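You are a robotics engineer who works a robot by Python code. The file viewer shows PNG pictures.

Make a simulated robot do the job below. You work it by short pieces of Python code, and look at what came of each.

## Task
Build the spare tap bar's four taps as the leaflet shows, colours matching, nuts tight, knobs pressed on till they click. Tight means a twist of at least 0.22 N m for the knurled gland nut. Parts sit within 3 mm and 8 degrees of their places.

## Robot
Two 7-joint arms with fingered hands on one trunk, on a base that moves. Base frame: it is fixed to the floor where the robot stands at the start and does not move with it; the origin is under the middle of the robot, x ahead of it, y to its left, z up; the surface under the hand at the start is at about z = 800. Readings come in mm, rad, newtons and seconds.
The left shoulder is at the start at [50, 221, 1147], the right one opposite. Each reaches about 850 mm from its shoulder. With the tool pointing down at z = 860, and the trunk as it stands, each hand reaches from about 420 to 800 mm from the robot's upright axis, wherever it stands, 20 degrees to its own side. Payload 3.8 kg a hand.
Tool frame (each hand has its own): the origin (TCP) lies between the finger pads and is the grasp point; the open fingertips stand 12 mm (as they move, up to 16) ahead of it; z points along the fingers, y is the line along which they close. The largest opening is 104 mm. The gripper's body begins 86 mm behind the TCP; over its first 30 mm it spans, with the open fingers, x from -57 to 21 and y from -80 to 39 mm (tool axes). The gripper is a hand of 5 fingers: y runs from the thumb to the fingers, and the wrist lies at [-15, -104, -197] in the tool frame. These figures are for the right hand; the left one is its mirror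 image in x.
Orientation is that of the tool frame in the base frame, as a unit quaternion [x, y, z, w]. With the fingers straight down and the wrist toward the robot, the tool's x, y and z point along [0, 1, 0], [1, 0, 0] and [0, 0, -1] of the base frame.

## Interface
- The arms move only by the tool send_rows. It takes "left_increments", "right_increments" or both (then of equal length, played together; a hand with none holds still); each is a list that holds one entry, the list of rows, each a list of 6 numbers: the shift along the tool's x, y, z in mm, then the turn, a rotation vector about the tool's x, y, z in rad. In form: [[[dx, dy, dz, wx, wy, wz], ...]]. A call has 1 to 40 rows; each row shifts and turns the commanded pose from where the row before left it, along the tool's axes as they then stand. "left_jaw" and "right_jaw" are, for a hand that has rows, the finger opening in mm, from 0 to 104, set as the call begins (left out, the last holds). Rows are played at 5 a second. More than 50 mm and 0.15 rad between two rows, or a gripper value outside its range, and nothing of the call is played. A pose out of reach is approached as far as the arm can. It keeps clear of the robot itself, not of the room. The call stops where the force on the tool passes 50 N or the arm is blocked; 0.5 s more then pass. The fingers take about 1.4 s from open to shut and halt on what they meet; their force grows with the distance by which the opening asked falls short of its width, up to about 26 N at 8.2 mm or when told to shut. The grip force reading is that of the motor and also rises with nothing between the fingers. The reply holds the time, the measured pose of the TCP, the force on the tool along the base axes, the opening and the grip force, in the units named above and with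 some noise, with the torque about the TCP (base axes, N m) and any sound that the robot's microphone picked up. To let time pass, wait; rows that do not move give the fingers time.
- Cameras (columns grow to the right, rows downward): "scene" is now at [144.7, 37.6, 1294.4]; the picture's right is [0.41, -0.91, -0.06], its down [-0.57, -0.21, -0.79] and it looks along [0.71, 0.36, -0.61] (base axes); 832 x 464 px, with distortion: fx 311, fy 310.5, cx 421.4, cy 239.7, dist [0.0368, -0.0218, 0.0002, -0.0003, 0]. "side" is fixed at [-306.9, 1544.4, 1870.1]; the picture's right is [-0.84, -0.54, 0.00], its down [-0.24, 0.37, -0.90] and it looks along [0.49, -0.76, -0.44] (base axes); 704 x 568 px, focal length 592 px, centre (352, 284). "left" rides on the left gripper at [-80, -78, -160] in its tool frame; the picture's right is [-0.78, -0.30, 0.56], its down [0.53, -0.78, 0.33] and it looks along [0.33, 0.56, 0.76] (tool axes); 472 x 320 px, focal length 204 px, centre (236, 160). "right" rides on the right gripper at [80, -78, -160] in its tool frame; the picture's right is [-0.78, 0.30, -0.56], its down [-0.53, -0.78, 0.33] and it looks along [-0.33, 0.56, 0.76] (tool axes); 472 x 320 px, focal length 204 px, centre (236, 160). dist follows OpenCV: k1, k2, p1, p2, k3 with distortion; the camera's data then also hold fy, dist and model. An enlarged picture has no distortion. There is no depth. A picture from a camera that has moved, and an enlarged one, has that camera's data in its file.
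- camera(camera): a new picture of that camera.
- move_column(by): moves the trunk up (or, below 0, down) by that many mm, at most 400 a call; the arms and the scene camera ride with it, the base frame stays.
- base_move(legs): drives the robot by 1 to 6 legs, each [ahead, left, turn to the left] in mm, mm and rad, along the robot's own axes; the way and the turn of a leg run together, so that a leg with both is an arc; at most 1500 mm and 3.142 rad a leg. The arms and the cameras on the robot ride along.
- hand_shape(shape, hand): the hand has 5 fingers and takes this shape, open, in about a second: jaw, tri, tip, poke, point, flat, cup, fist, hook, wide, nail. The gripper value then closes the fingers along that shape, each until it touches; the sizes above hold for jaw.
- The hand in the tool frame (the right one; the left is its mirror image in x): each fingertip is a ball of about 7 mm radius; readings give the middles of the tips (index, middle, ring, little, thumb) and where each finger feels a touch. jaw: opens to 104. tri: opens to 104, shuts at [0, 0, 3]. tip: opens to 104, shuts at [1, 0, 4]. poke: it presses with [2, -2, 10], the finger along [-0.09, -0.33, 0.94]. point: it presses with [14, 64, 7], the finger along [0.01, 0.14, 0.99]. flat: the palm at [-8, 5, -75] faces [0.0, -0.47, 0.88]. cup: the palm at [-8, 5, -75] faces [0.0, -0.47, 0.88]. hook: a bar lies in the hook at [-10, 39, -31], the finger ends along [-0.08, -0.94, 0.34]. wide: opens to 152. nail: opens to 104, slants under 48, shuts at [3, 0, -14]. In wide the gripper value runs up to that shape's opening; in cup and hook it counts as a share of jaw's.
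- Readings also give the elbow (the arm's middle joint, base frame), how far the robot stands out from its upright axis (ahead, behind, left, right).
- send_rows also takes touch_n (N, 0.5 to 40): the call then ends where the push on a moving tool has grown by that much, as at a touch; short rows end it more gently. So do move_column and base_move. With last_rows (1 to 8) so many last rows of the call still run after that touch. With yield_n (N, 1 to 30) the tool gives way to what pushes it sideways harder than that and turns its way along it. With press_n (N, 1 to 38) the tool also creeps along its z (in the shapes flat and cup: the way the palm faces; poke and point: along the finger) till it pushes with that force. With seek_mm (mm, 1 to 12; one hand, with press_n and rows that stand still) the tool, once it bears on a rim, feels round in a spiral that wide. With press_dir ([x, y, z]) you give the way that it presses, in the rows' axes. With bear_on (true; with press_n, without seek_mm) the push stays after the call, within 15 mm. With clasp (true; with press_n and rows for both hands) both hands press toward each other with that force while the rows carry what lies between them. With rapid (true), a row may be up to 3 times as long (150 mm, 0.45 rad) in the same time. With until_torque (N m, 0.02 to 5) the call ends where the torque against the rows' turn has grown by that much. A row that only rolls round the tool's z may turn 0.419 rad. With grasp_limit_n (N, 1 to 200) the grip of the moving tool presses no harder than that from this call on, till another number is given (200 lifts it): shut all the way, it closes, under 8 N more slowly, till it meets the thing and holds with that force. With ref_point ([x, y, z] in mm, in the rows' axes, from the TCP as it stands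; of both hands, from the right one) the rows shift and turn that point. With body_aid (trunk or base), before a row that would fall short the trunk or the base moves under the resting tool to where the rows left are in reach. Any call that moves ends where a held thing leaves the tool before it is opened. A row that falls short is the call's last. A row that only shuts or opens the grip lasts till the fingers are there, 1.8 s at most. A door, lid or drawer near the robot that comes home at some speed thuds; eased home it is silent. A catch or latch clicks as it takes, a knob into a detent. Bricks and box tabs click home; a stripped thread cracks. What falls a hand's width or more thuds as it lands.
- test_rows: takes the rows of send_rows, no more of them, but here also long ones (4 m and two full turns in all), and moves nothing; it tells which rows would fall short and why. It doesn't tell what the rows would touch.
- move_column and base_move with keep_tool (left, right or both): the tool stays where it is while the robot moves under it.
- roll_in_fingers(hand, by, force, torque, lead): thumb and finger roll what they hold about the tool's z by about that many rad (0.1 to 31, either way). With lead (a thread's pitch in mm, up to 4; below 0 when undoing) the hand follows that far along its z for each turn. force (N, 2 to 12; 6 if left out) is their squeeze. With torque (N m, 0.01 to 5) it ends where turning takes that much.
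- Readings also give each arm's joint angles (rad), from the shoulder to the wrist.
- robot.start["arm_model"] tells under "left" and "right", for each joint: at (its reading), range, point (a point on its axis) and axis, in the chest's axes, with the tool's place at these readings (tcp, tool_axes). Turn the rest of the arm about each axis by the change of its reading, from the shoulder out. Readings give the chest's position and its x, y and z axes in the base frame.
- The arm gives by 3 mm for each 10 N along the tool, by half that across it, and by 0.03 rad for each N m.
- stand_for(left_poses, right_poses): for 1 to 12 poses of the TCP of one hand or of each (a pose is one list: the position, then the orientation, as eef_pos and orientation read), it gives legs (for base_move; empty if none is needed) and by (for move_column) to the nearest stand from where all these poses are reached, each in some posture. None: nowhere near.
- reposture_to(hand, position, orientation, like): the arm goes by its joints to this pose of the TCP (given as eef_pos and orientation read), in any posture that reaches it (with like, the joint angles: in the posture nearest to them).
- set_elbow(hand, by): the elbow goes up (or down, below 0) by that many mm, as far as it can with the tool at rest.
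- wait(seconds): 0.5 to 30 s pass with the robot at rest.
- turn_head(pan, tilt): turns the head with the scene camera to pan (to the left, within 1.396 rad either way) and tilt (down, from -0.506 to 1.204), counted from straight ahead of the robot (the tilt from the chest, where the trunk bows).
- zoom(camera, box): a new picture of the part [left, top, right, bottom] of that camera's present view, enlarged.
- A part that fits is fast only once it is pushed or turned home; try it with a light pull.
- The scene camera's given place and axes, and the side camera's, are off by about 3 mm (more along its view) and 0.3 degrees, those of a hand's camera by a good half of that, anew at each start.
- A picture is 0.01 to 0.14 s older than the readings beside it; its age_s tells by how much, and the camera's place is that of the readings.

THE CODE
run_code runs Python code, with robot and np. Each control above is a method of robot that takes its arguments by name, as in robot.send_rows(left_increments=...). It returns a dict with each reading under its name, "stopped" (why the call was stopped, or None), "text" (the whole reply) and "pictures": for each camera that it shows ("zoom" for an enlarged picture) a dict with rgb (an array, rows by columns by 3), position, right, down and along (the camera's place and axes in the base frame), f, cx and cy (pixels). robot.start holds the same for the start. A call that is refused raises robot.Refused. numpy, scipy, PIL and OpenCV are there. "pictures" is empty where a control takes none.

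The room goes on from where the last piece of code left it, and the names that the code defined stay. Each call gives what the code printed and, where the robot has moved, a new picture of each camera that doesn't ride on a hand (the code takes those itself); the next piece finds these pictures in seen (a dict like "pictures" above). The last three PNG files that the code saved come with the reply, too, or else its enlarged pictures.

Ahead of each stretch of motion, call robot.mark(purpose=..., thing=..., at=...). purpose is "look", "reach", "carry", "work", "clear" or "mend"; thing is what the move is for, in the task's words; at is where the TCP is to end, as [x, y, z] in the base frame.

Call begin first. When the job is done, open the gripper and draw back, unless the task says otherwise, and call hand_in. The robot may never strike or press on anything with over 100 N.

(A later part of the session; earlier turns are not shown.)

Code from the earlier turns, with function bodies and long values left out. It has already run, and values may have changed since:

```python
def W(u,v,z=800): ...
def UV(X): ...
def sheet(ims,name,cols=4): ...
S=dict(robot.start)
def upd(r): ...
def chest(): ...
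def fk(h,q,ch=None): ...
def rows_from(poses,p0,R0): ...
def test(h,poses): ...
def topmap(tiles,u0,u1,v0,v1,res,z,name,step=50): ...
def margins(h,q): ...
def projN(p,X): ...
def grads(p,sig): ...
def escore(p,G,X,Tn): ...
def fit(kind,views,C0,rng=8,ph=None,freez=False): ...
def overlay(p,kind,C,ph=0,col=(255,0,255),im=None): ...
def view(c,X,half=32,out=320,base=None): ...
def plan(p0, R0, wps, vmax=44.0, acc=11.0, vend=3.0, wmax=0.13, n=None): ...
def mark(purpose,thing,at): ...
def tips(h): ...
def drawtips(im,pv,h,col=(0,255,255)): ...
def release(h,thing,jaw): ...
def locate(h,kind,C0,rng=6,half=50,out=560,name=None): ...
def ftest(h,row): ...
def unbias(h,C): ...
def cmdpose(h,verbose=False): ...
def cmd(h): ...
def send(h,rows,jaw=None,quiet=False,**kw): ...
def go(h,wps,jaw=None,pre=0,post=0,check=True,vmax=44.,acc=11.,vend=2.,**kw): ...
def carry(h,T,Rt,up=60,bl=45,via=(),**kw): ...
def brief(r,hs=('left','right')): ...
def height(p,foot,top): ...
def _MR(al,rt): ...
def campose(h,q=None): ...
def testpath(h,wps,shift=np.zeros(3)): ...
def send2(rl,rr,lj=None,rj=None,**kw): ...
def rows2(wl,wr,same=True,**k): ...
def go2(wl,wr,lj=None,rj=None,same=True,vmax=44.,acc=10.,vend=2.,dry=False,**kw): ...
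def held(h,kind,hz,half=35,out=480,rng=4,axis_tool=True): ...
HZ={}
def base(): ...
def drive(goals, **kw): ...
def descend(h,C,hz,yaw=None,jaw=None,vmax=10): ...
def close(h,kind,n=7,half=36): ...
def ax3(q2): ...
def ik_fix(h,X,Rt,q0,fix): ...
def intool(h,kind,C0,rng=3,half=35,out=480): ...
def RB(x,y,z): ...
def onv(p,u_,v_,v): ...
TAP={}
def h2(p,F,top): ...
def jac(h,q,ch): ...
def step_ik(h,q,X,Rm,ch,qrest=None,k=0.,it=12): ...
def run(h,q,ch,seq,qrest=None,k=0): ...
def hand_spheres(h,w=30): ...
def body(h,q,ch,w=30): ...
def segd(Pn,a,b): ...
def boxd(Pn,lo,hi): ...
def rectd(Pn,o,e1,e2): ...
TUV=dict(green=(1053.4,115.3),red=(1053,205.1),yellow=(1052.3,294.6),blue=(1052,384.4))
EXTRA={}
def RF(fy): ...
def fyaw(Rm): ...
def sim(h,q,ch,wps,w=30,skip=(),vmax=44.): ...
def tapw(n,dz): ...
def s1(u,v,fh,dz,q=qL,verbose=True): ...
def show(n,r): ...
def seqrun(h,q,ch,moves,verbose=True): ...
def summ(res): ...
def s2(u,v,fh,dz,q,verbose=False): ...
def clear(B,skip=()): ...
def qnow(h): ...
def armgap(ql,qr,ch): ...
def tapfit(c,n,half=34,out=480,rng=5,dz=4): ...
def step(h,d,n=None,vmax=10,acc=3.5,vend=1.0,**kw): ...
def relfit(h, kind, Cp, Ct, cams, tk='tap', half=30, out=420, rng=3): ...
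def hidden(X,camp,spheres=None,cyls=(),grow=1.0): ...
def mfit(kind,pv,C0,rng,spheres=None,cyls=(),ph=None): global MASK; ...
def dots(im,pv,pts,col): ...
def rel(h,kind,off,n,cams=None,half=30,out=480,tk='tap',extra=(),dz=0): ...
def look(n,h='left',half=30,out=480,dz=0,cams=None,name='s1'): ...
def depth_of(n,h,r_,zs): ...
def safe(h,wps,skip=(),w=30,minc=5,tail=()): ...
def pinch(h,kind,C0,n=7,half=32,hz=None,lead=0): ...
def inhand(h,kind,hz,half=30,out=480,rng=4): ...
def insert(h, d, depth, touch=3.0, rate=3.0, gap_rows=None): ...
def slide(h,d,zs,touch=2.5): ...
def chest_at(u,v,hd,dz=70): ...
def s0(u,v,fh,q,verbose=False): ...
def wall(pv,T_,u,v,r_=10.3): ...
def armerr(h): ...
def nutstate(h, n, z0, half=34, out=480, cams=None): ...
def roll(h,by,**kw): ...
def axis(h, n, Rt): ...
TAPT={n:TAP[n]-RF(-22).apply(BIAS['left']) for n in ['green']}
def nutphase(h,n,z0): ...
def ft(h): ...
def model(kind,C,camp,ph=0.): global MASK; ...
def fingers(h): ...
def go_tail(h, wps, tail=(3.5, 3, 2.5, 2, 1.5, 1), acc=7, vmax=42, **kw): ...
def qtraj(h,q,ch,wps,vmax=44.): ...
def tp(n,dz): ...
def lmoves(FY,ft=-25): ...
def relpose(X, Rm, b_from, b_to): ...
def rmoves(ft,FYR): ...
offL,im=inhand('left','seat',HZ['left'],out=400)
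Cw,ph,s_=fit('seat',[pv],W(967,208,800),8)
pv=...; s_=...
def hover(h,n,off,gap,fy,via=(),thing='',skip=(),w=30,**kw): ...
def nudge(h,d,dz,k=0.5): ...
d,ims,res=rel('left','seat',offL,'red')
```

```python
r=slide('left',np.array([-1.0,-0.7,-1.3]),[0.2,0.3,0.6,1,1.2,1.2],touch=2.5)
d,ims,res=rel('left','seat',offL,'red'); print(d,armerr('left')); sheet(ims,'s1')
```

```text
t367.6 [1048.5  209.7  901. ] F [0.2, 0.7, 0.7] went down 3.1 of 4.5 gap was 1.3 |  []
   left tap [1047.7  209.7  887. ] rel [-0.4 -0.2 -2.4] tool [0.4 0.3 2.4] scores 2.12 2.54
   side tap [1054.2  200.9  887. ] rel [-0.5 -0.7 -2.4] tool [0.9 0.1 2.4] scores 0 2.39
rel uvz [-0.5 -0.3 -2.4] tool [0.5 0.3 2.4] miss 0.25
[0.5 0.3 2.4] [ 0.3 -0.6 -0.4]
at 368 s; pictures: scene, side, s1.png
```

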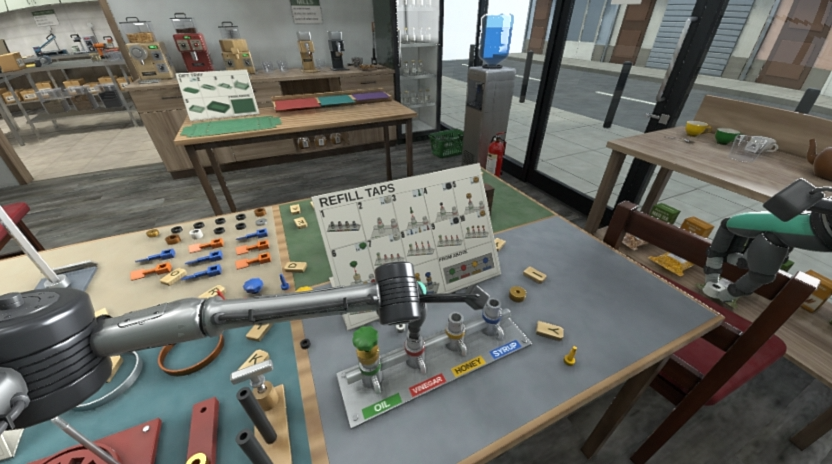

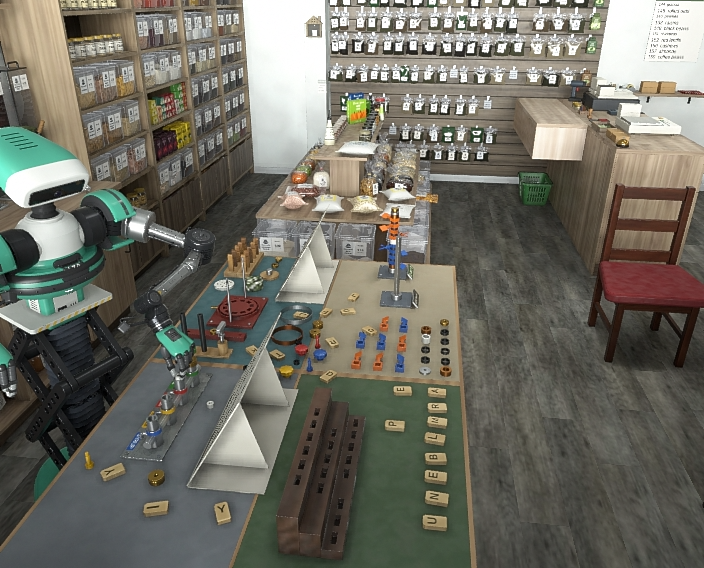

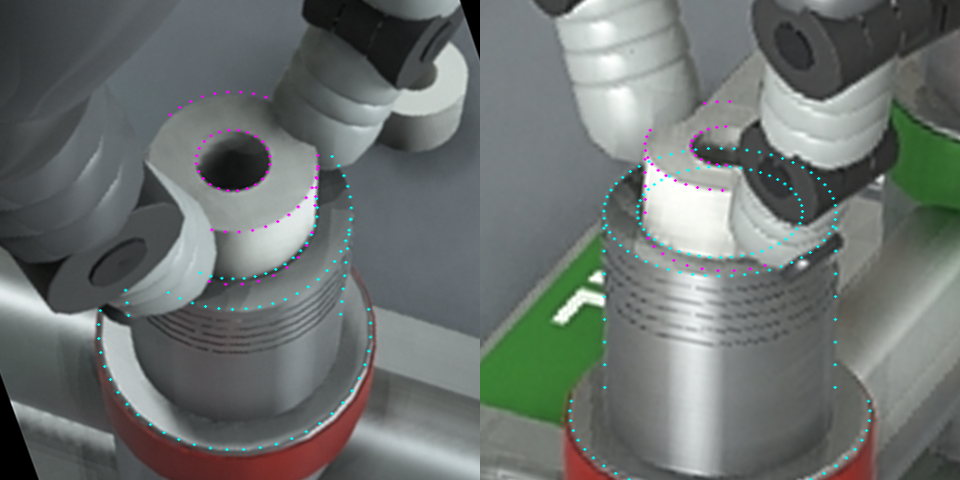

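```python
release('left','white seat',36); print(S['left_grip_width'],[l for l in S['text'].split('\n') if 'heard' in l])
look('red',dz=-4)
TAP['red']=W(1048.5,209.8,887); TAP['yellow']=W(1048.2,299.8,887); TAP['blue']=W(1047.9,389.8,887)
for n in('red','yellow','blue'): TAPT[n]=TAP[n]+W(1.9,-0.7,0); TUV[n]=tuple(UV(TAPT[n])[:2])
Cw=W(963.5,214.5,800); p,Rm=cmd('left')
for f in(-25,-18,-10,10,20):
    wps=[(p+[0,0,45],Rm,30),(Cw+[0,0,150],RF(f),40),(Cw+[0,0,55],RF(f))]
    q,r=sim('left',qnow('left'),chest(),wps,w=36,skip=()); show(str(f),r)
    q,r=sim('left',q,chest(),[(Cw+[2,0,14],RF(f))],w=36); show('   down',r)
```

```text
34.8 []
   -25 err 0.0 mg 0.63 j 6 q2 0.52 (18, 'red', 5) [1109.0, -160.0, 1122.0]
      down err 0.0 mg 0.83 j 2 q2 0.45 (14, 'green', 22) [1116.0, -154.0, 1105.0]
   -18 err 0.0 mg 0.61 j 6 q2 0.51 (18, 'red', 5) [1110.0, -150.0, 1121.0]
      down err 0.0 mg 0.79 j 2 q2 0.42 (13, 'red', 8) [1117.0, -144.0, 1104.0]
   -10 err 0.0 mg 0.56 j 6 q2 0.52 (16, 'red', 5) [1112.0, -137.0, 1119.0]
      down err 0.0 mg 0.74 j 6 q2 0.37 (11, 'red', 8) [1120.0, -131.0, 1102.0]
   10 err 0.0 mg 0.36 j 6 q2 0.51 (19, 'red', 5) [1121.0, -101.0, 1115.0]
      down err 0.0 mg 0.52 j 6 q2 0.24 (12, 'red', 8) [1130.0, -95.0, 1099.0]
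   20 err 0.0 mg 0.26 j 6 q2 0.51 (17, 'red', 5) [1128.0, -82.0, 1113.0]
      down err 0.0 mg 0.44 j 6 q2 0.17 (16, 'red', 8) [1138.0, -75.0, 1097.0]
at 369 s; pictures: scene, side, s1.png
```

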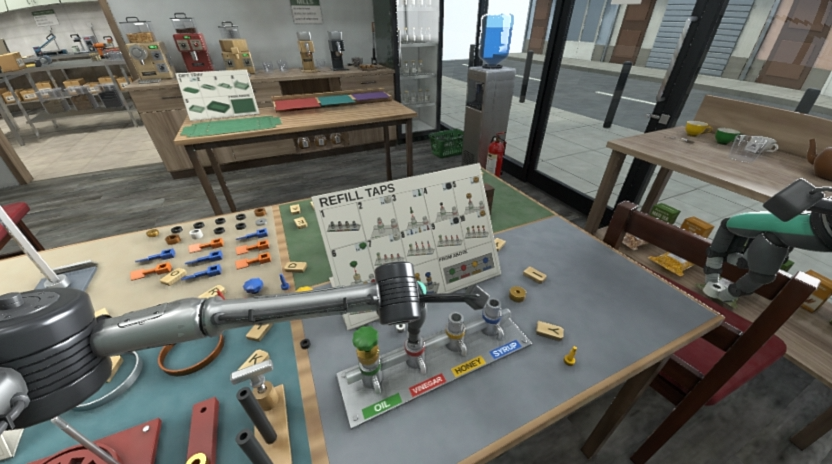

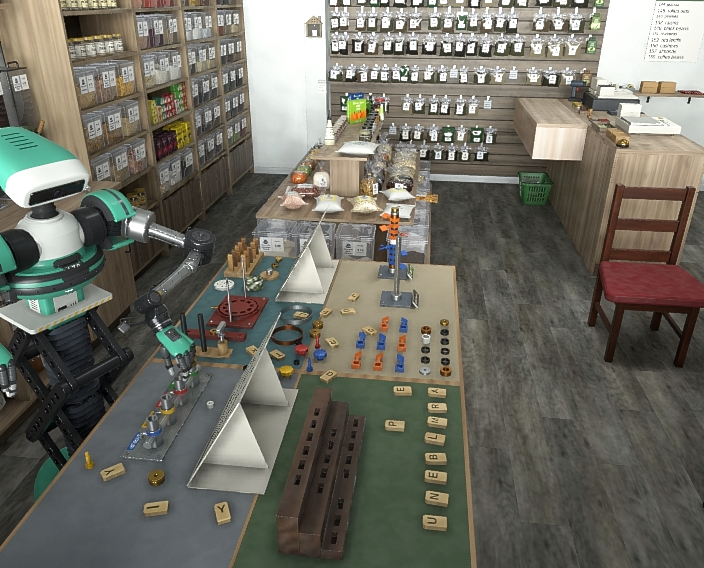

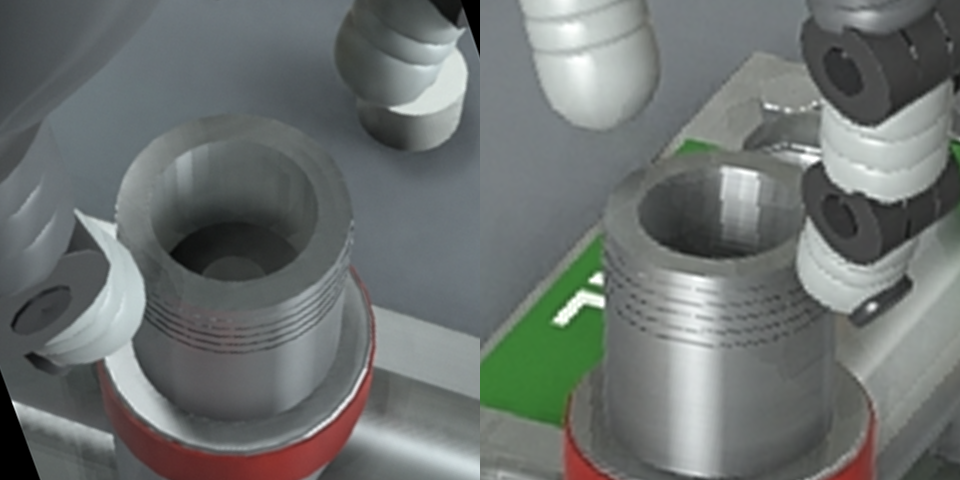

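```python
def borecheck(h,n,zs=((-18,10.2),(-18,4.5)),half=26,out=480):
    pv=view(h,TAP[n]+[0,0,-4],half,out); T_,_,s_,pts=mfit('tap',pv,TAP[n],4,fingers(h)); im=dots(pv['rgb'].copy(),pv,pts,(0,255,255))
    t=np.linspace(0,2*np.pi,40)
    for z,r_ in zs: im=dots(im,pv,T_+np.c_[r_*np.cos(t),r_*np.sin(t),0*t+z],(255,0,255))
    print(n,UV(T_),round(s_,2)); return im
imb=borecheck('left','red',out=560)
wps=[(p+[0,0,45],Rm,30),(Cw+[0,0,150],RF(-23),40),(Cw+[0,0,48],RF(-23))]
safe('left',wps,w=36); mark('reach','white seat',Cw+[0,0,14])
go('left',wps,acc=8)
C,ph,im=locate('left','seat',Cw,rng=6)
im2=view('side',W(1010,205,870),110,560)['rgb']
sheet([imb,im,im2],'s1')
```

```text
red [1047.8  209.8  887. ] 1.84
   sim err 0.0 mg 0.63 j 6 q2 0.52 (19, 'red', 5) [1110.0, -156.0, 1119.0]
t371.7 left [964.1 216.1 848. ] err [0.6 1.6 0. ] yaw 157.3 tilt 0.2 F [-0.6, -0.1, -0.9] w 34.8 g 0.2 stop None
seen seat [962.9 213.4 800. ] phase -25.3 score 3.42 vs guess [-0.6 -1.1]
at 372 s; pictures: scene, side, s1.png
```

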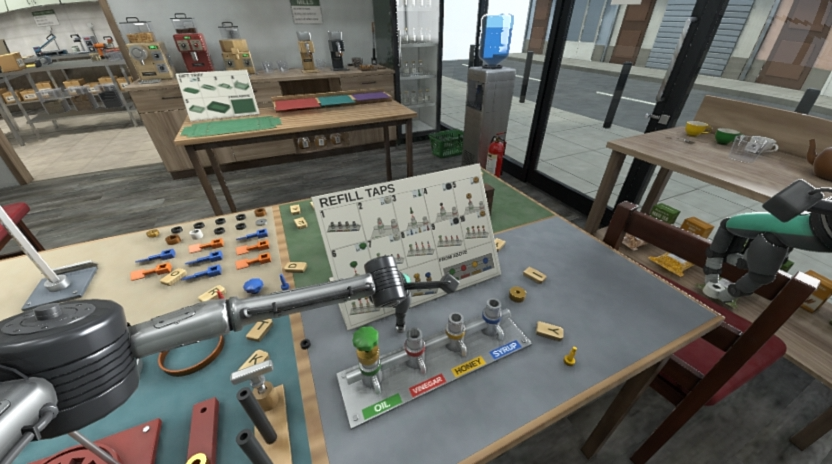

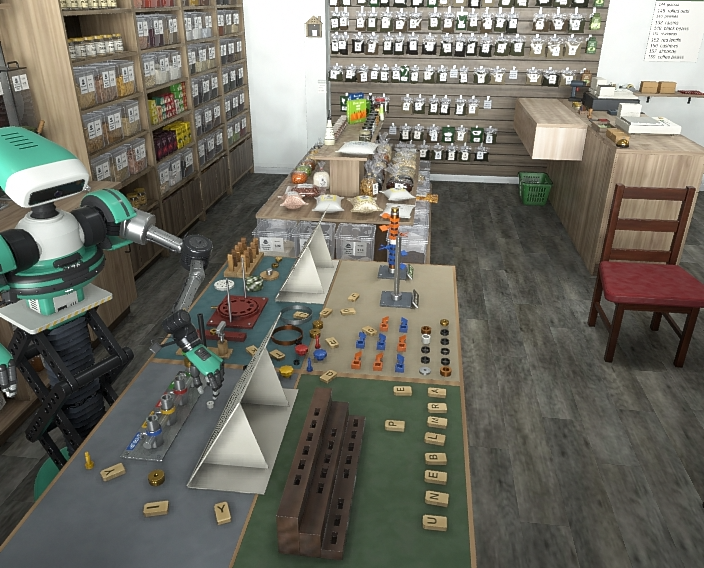

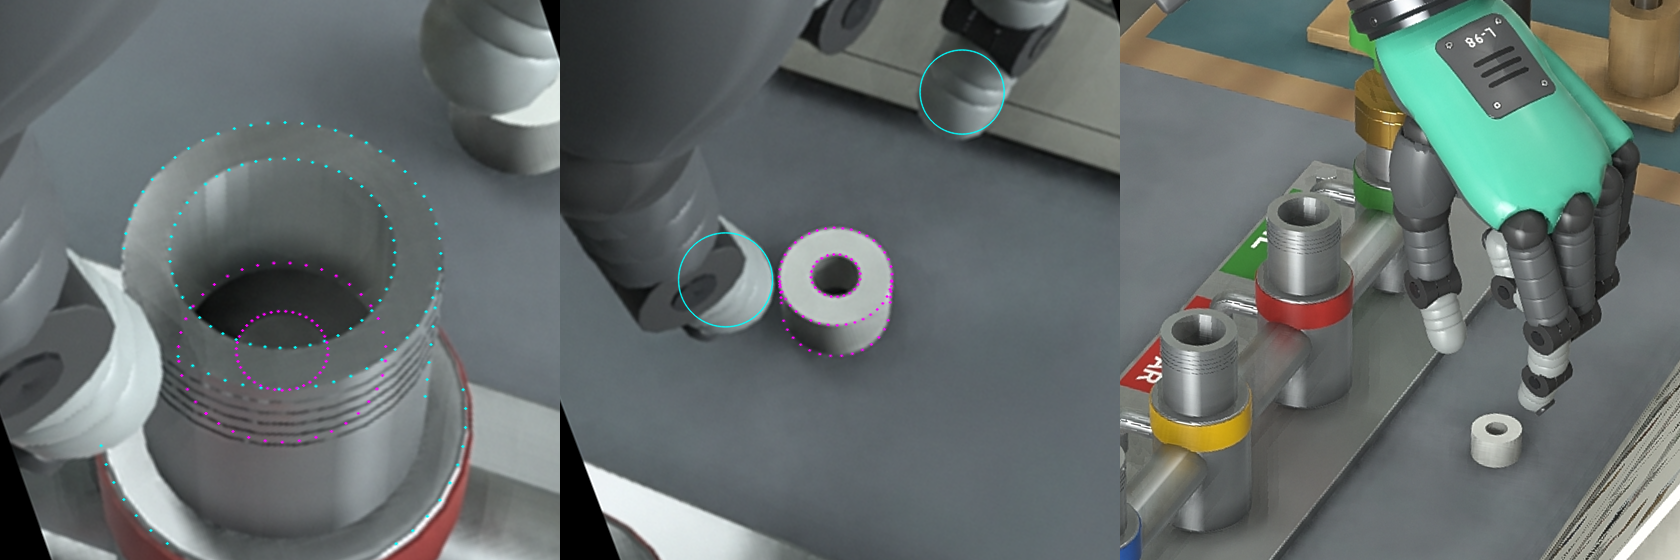

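```python
G=unbias('left',C); p,Rm=cmd('left')
r=go('left',[(np.r_[G[:2],p[2]-8],Rm,6),(G+[0,0,14.0],Rm)],vmax=8,acc=3.5,vend=1.5,check=False,touch_n=5)
if not r['stopped']:
    offL,im0,im1=pinch('left','seat',C,n=6,hz=14.0)
    sheet([im0,im1,view('side',W(1010,175,890),90,480)['rgb']],'s1'); print(HZ)
```

```text
t373.6 left [965.  212.6 815.1] err  yaw 157.1 tilt 0.2 F [-0.6, -1.0, -0.8] w 34.8 g 0.0 stop None
before [ 0.   3.  13.9] score 3.14 corr [0.1 1.3] 0.5
t375.3 left [964.4 213.7 814.4] err  yaw 157.1 tilt 0.2 F [0.1, -0.3, 0.7] w 12.6 g 6.1 stop None
held seat uvz [964.8 210.8 799.7] tool [ 0.3 -0.7 14.1] score 2.47 touch [[-0.4, 7.9, 4.8], [0.1, -11.6, 2.9]]
tips [-0.6, 11.6, 4.0] [0.1, -18.5, 3.4]
{'left': np.float64(14.113663447054705), 'right': np.float64(12.866710920884202)}
at 375 s; pictures: scene, side, s1.png
```

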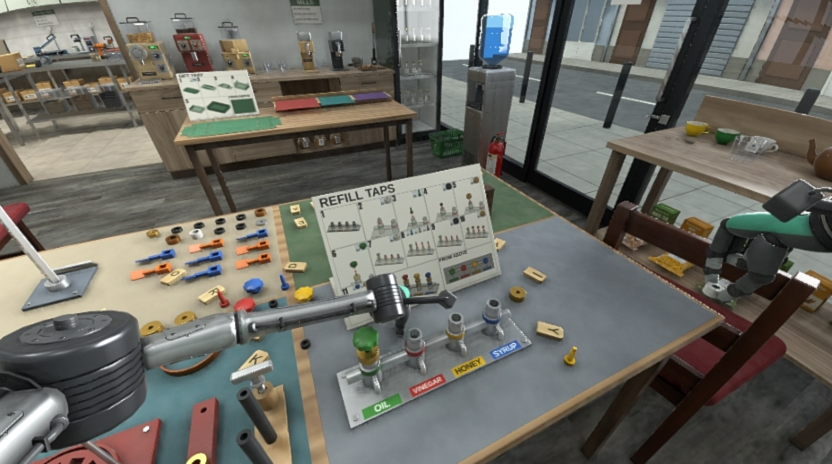

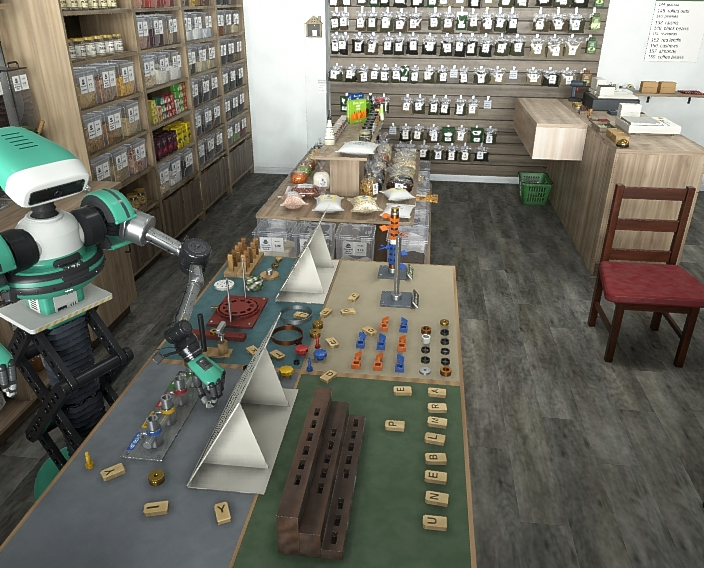

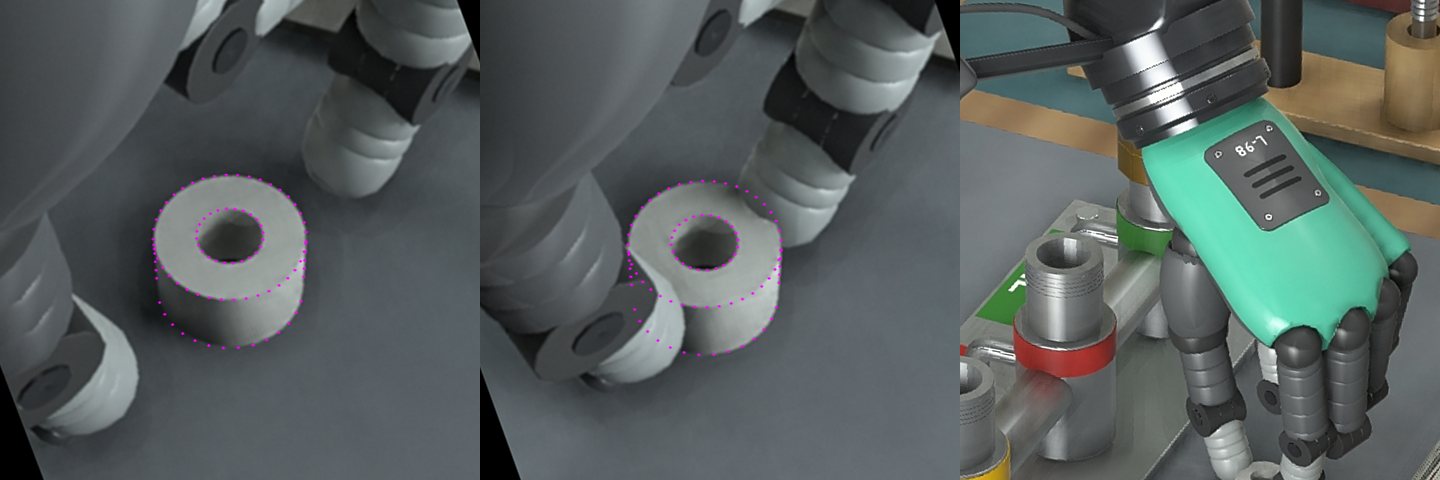

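```python
offL=np.array([0.3,0.4,HZ['left']]); p,Rm=cmd('left')
hover('left','yellow',offL,4.0,-25,via=[(p+[0,0,135],Rm,45)],thing='white seat')
offL,im=inhand('left','seat',HZ['left'])
d,ims,res=rel('left','seat',offL,'yellow'); print(d,armerr('left')); sheet(ims,'s1')
```

```text
sim err 0.0 mg 0.61 j 2 q2 0.49 (19, 'red', 8) [1119.0, -85.0, 1139.0]
t379.3 left [1047.9  299.5  905. ] err [-0.8 -0.4 -0.1] yaw 155.2 tilt 0.3 F [-0.2, 0.8, 0.3] w 12.5 g 6.5 stop None
in hand seat [ 0.2 -0.6 14.1] 2.88
   left tap [1047.8  299.1  887. ] rel [ 2.4 -1.   3.6] tool [-0.1 -2.6 -3.6] scores 2.06 2.9
   side tap [1053.5  291.   887. ] rel [ 2.3 -0.9  3.6] tool [-0.2 -2.5 -3.6] scores 0 3.09
rel uvz [ 2.4 -1.   3.5] tool [-0.1 -2.6 -3.5] miss 0.02
[-0.1 -2.6 -3.5] [ 0.7 -0.4  0.3]
at 379 s; pictures: scene, side, s1.png
```

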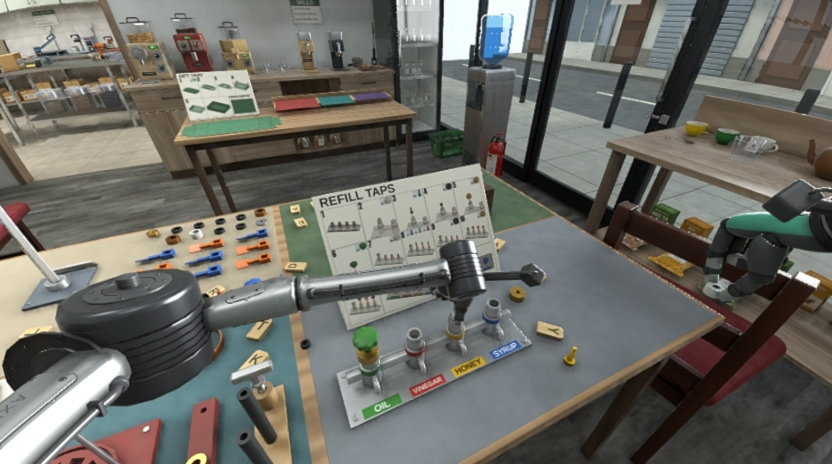

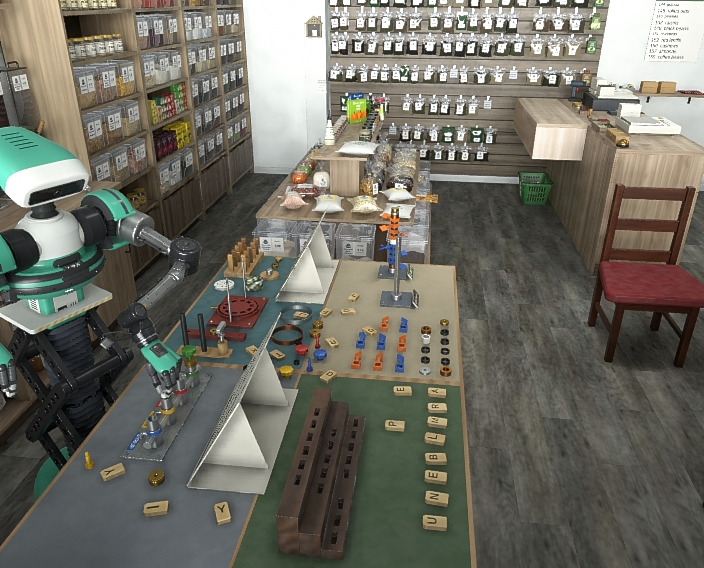

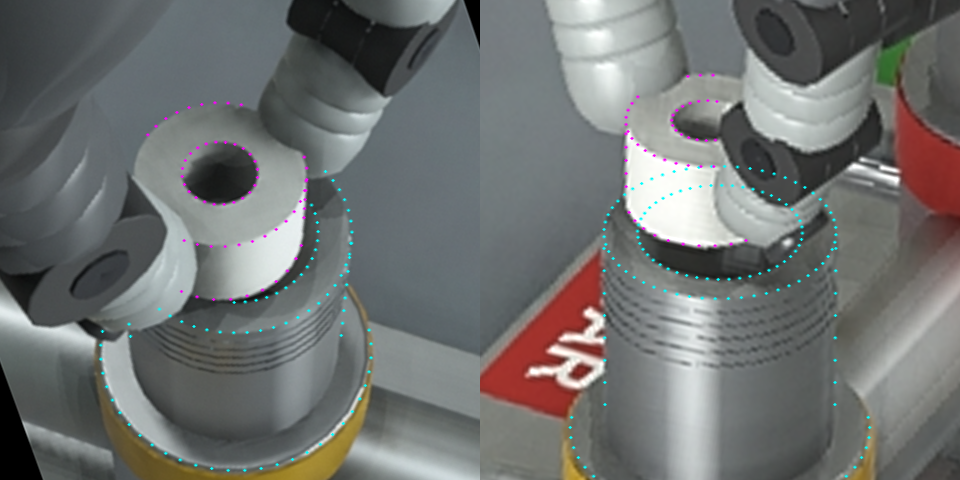

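```python
nudge('left',d,2.0)
d,ims,res=rel('left','seat',offL,'yellow'); print(d,armerr('left')); sheet(ims,'s1')
```

```text
nudge [0.5 2.4]
   left tap [1046.8  300.5  887. ] rel [-0.3 -0.9  1.4] tool [ 0.9 -0.2 -1.4] scores 2.16 2.95
   side tap [1053.5  291.   887. ] rel [ 0.  -0.9  1.4] tool [ 0.9 -0.4 -1.4] scores 0 3.08
rel uvz [-0.1 -0.8  1.6] tool [ 0.8 -0.2 -1.6] miss 0.07
[ 0.8 -0.2 -1.6] [ 0.9 -0.1 -0.3]
at 380 s; pictures: scene, side, s1.png
```

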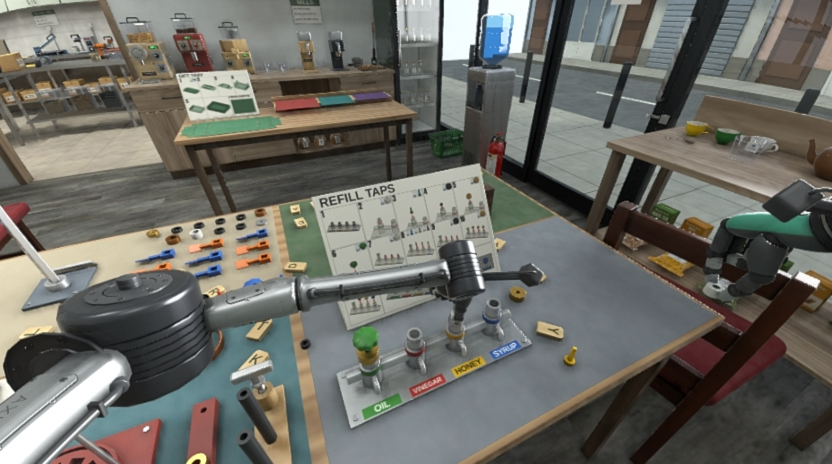

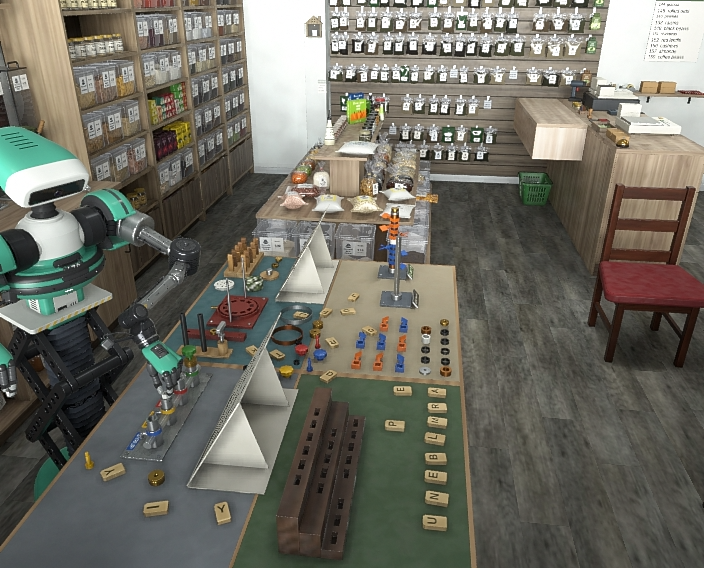

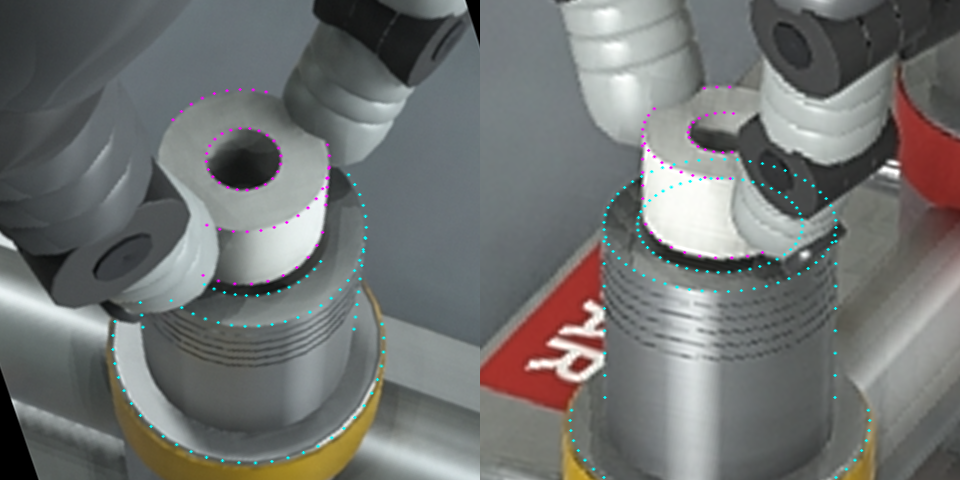

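```python
r=slide('left',np.array([0.5,-0.2,-1.6]),[0.3,0.4,0.6,1,1,1],touch=2.5)
d,ims,res=rel('left','seat',offL,'yellow'); print(d,armerr('left')); sheet(ims,'s1')
```

```text
t381.8 [1046.3  301.4  898.6] F [0.9, 0.3, -0.3] went down 5.7 of 4.3 gap was 1.6 |  []
   left tap [1047.2  300.2  887. ] rel [-0.2 -0.2 -1.5] tool [0.3 0.1 1.5] scores 2.12 2.7
   side tap [1053.5  291.   887. ] rel [-1.1  0.8 -1.5] tool [-0.3  1.3  1.5] scores 0 2.41
rel uvz [-0.6 -0.3 -2.3] tool [0.5 0.4 2.3] miss 0.14
[0.5 0.4 2.3] [-0.  -0.1 -0.1]
at 382 s; pictures: scene, side, s1.png
```

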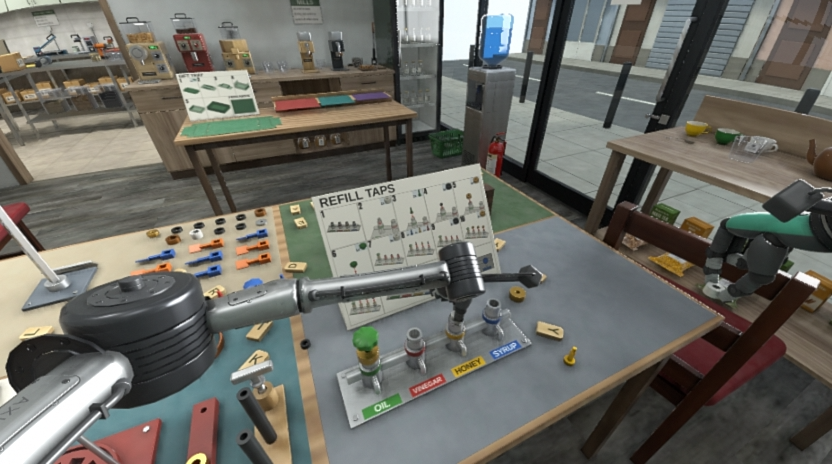

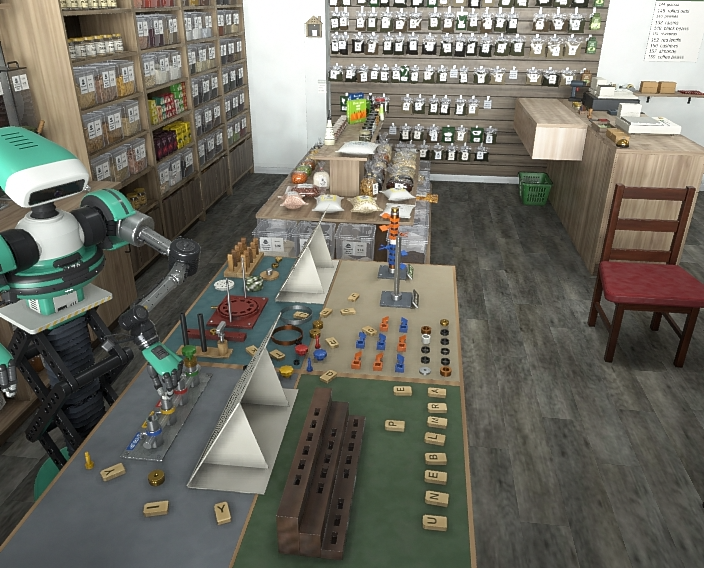

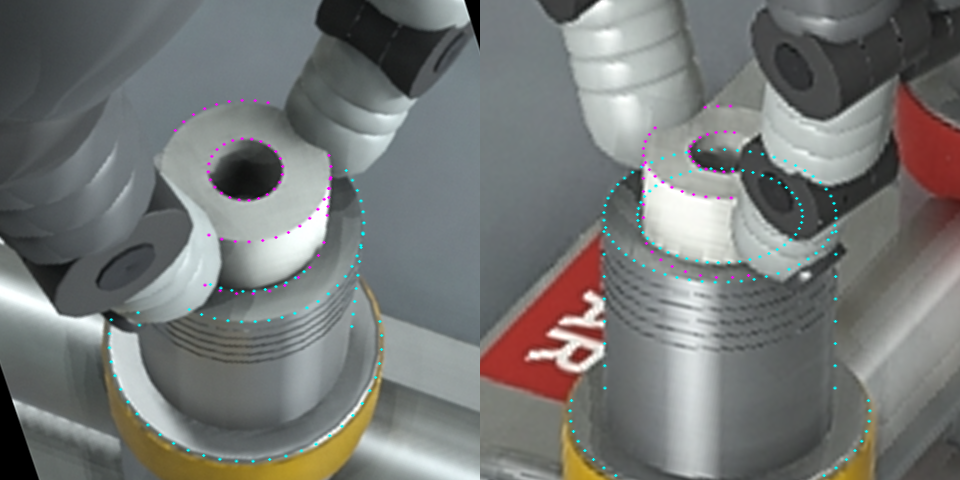

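```python
release('left','white seat',32); print(S['left_grip_width'],[l for l in S['text'].split('\n') if 'heard' in l])
imb=borecheck('left','yellow',out=560)
TAP['yellow']=W(1047.3,299.9,887); TAP['blue']=W(1046.7,390,887); TAP['red']=W(1048.2,209.8,887)
EXTRA.update(rs=(716,-144,847,8),bs=(716,-9,847,8),rk=(760,-98,826,22),bk=(694,-79,826,22),yk=(786,29,826,22),nC=(737,-223,818,20),nD=(739,-285,818,20),ys=(1186,485,847,8),nA=(994,509,818,20))
p,Rm=cmd('left'); Cs=W(716,-144,800)
for f in(-20,-10,0,10):
    wps=[(p+[0,0,85],Rm,60),(W(960,60,1000),RF((f-25)/2),120),(Cs+[0,0,170],RF(f),80),(Cs+[0,0,75],RF(f))]
    q,r=sim('left',qnow('left'),chest(),wps,w=32,skip=('yellow','rs')); show(str(f),r)
    q,r=sim('left',q,chest(),[(Cs+[0,0,33],RF(f))],w=28,skip=('rs',)); show('   down',r)
sheet([imb,view('scene',W(750,-100,810),150,560)['rgb'],view('side',W(750,-100,810),150,560)['rgb']],'s1')
```

```text
32.6 []
yellow [1047.2  299.8  887. ] 1.91
   -20 err 0.0 mg 0.56 j 4 q2 1.13 (50, 'pipe', 5) [1120.0, -273.0, 1147.0]
      down err 0.0 mg 0.59 j 4 q2 0.84 (30, 'bk', 0) [1118.0, -250.0, 1128.0]
   -10 err 0.0 mg 0.55 j 6 q2 1.11 (50, 'pipe', 5) [1121.0, -276.0, 1149.0]
      down err 0.0 mg 0.69 j 4 q2 0.85 (27, 'rk', 5) [1119.0, -257.0, 1131.0]
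   0 err 0.0 mg 0.53 j 6 q2 1.09 (48, 'rk', 5) [1119.0, -273.0, 1150.0]
      down err 0.0 mg 0.73 j 4 q2 0.84 (24, 'rk', 5) [1119.0, -255.0, 1132.0]
   10 err 0.0 mg 0.5 j 6 q2 1.05 (46, 'rk', 5) [1117.0, -265.0, 1149.0]
      down err 0.0 mg 0.74 j 4 q2 0.81 (21, 'rk', 5) [1116.0, -247.0, 1131.0]
at 383 s; pictures: scene, side, s1.png
```

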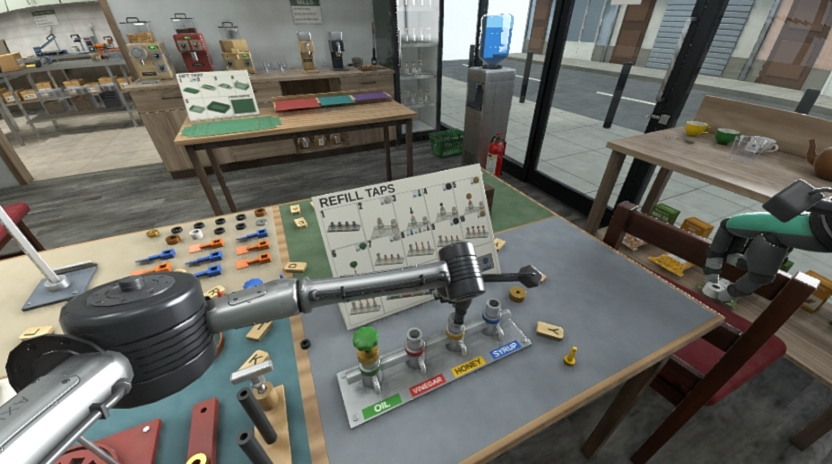

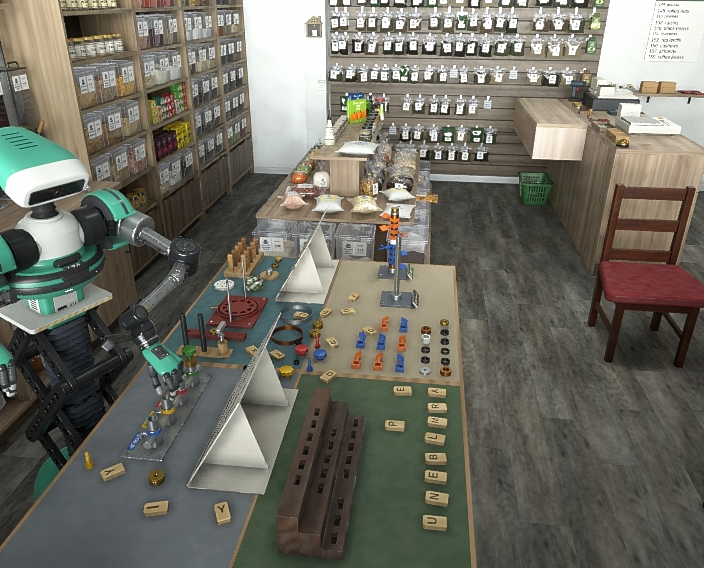

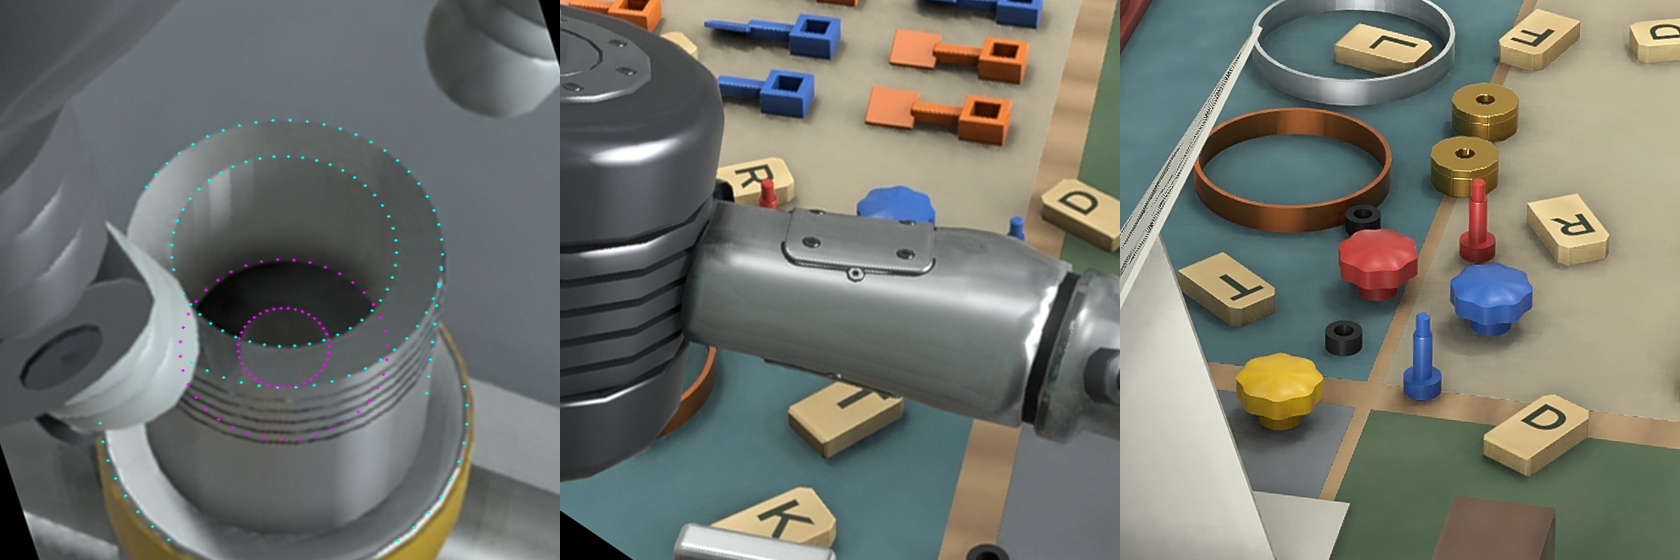

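```python
f=-15
wps=[(p+[0,0,85],Rm,60),(W(960,60,1000),RF((f-25)/2),120),(Cs+[0,0,170],RF(f),80),(Cs+[0,0,72],RF(f))]
safe('left',wps,w=32,skip=('yellow','rs')); mark('reach','red stem',Cs+[0,0,33]); go('left',wps,jaw=28)
Crs,ph,im=locate('left','stem',Cs,rng=8)
offR,imr=inhand('right','seat',HZ['right'],out=560)
pv=view('right',TAP['blue']+[0,0,-5],40,560); T_,_,s_,pts=mfit('tap',pv,TAP['blue'],7,fingers('right')); print(UV(T_),s_)
sheet([im,imr,dots(pv['rgb'].copy(),pv,pts,(0,255,255))],'s1')
```

```text
sim err 0.0 mg 0.56 j 6 q2 1.12 (50, 'pipe', 5) [1120.0, -274.0, 1147.0]
t387.9 left [ 715.1 -143.9  871.9] err [-0.9  0.1 -0.1] yaw 165.0 tilt 0.0 F [0.5, 0.6, -0.4] w 25.9 g 0.0 stop None
seen stem [ 713.  -146.1  800. ] phase -27.1 score 2.18 vs guess [-3.  -2.1]
in hand seat [ 2.5  2.4 12.9] 2.4
[1047.5  393.1  887. ] 2.4844259365914083
at 388 s; pictures: scene, side, s1.png
```

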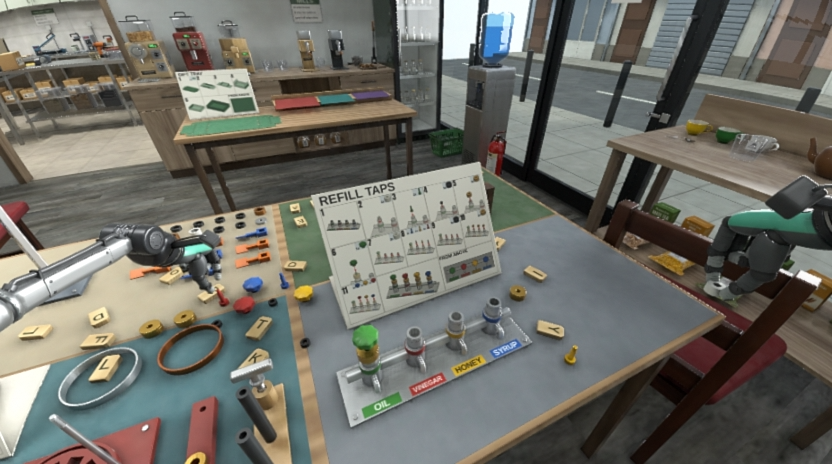

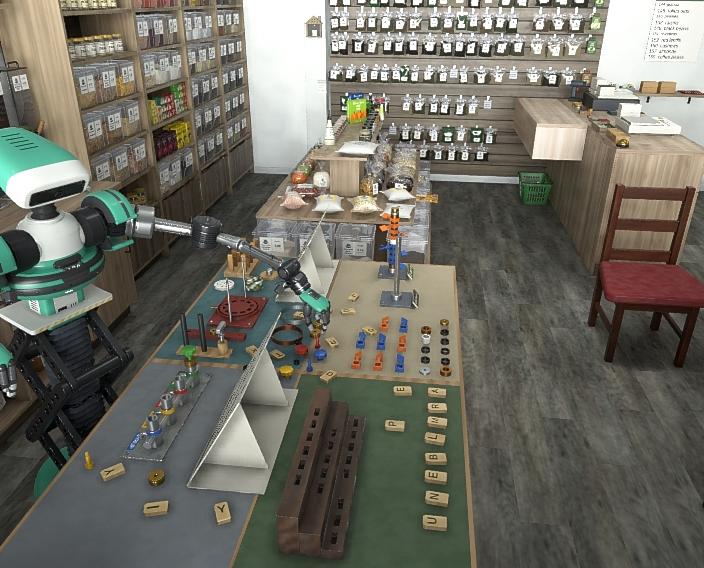

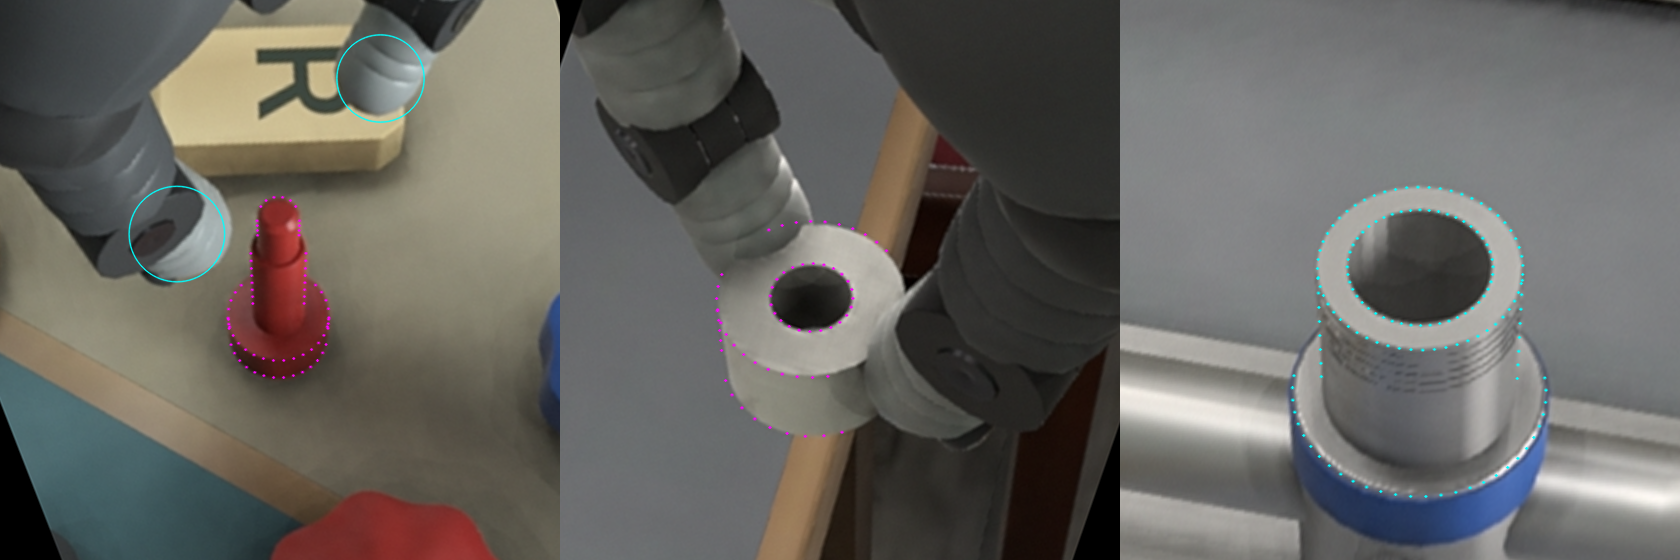

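```python
TAPL=dict(TAP)
TAP['blue']=W(1046.3,391,887)
p,Rm=cmd('right')
hover('right','blue',offR,5.0,-10,via=[(tp('blue',125)+W(20,15,0),RF(-10),90)],thing='white seat')
offR,im=inhand('right','seat',HZ['right'])
d,ims,res=rel('right','seat',offR,'blue'); print(d,armerr('right')); sheet(ims,'s1')
```

```text
sim err 0.0 mg 0.38 j 4 q2 1.71 (39, 'pipe', 5) [1474.0, 469.0, 1080.0]
t392.0 right [1048.6  392.7  904. ] err [-0.5 -0.3 -0.9] yaw 170.1 tilt 0.0 F [0.3, 0.0, 0.6] w 11.6 g 7.4 stop None
in hand seat [ 2.3  2.4 12.9] 3.27
   right tap [1046.9  391.8  887. ] rel [ 1.1 -1.2  4.2] tool [ 0.9 -1.3 -4.2] scores 2.03 3.24
   side tap [1052.9  381.3  887. ] rel [ 2.  -2.5  4.2] tool [ 2.1 -2.4 -4.2] scores 0 3.38
rel uvz [ 1.4 -1.6  5.1] tool [ 1.3 -1.7 -5.1] miss 0.02
[ 1.3 -1.7 -5.1] [ 0.3 -0.6  0.8]
at 392 s; pictures: scene, side, s1.png
```

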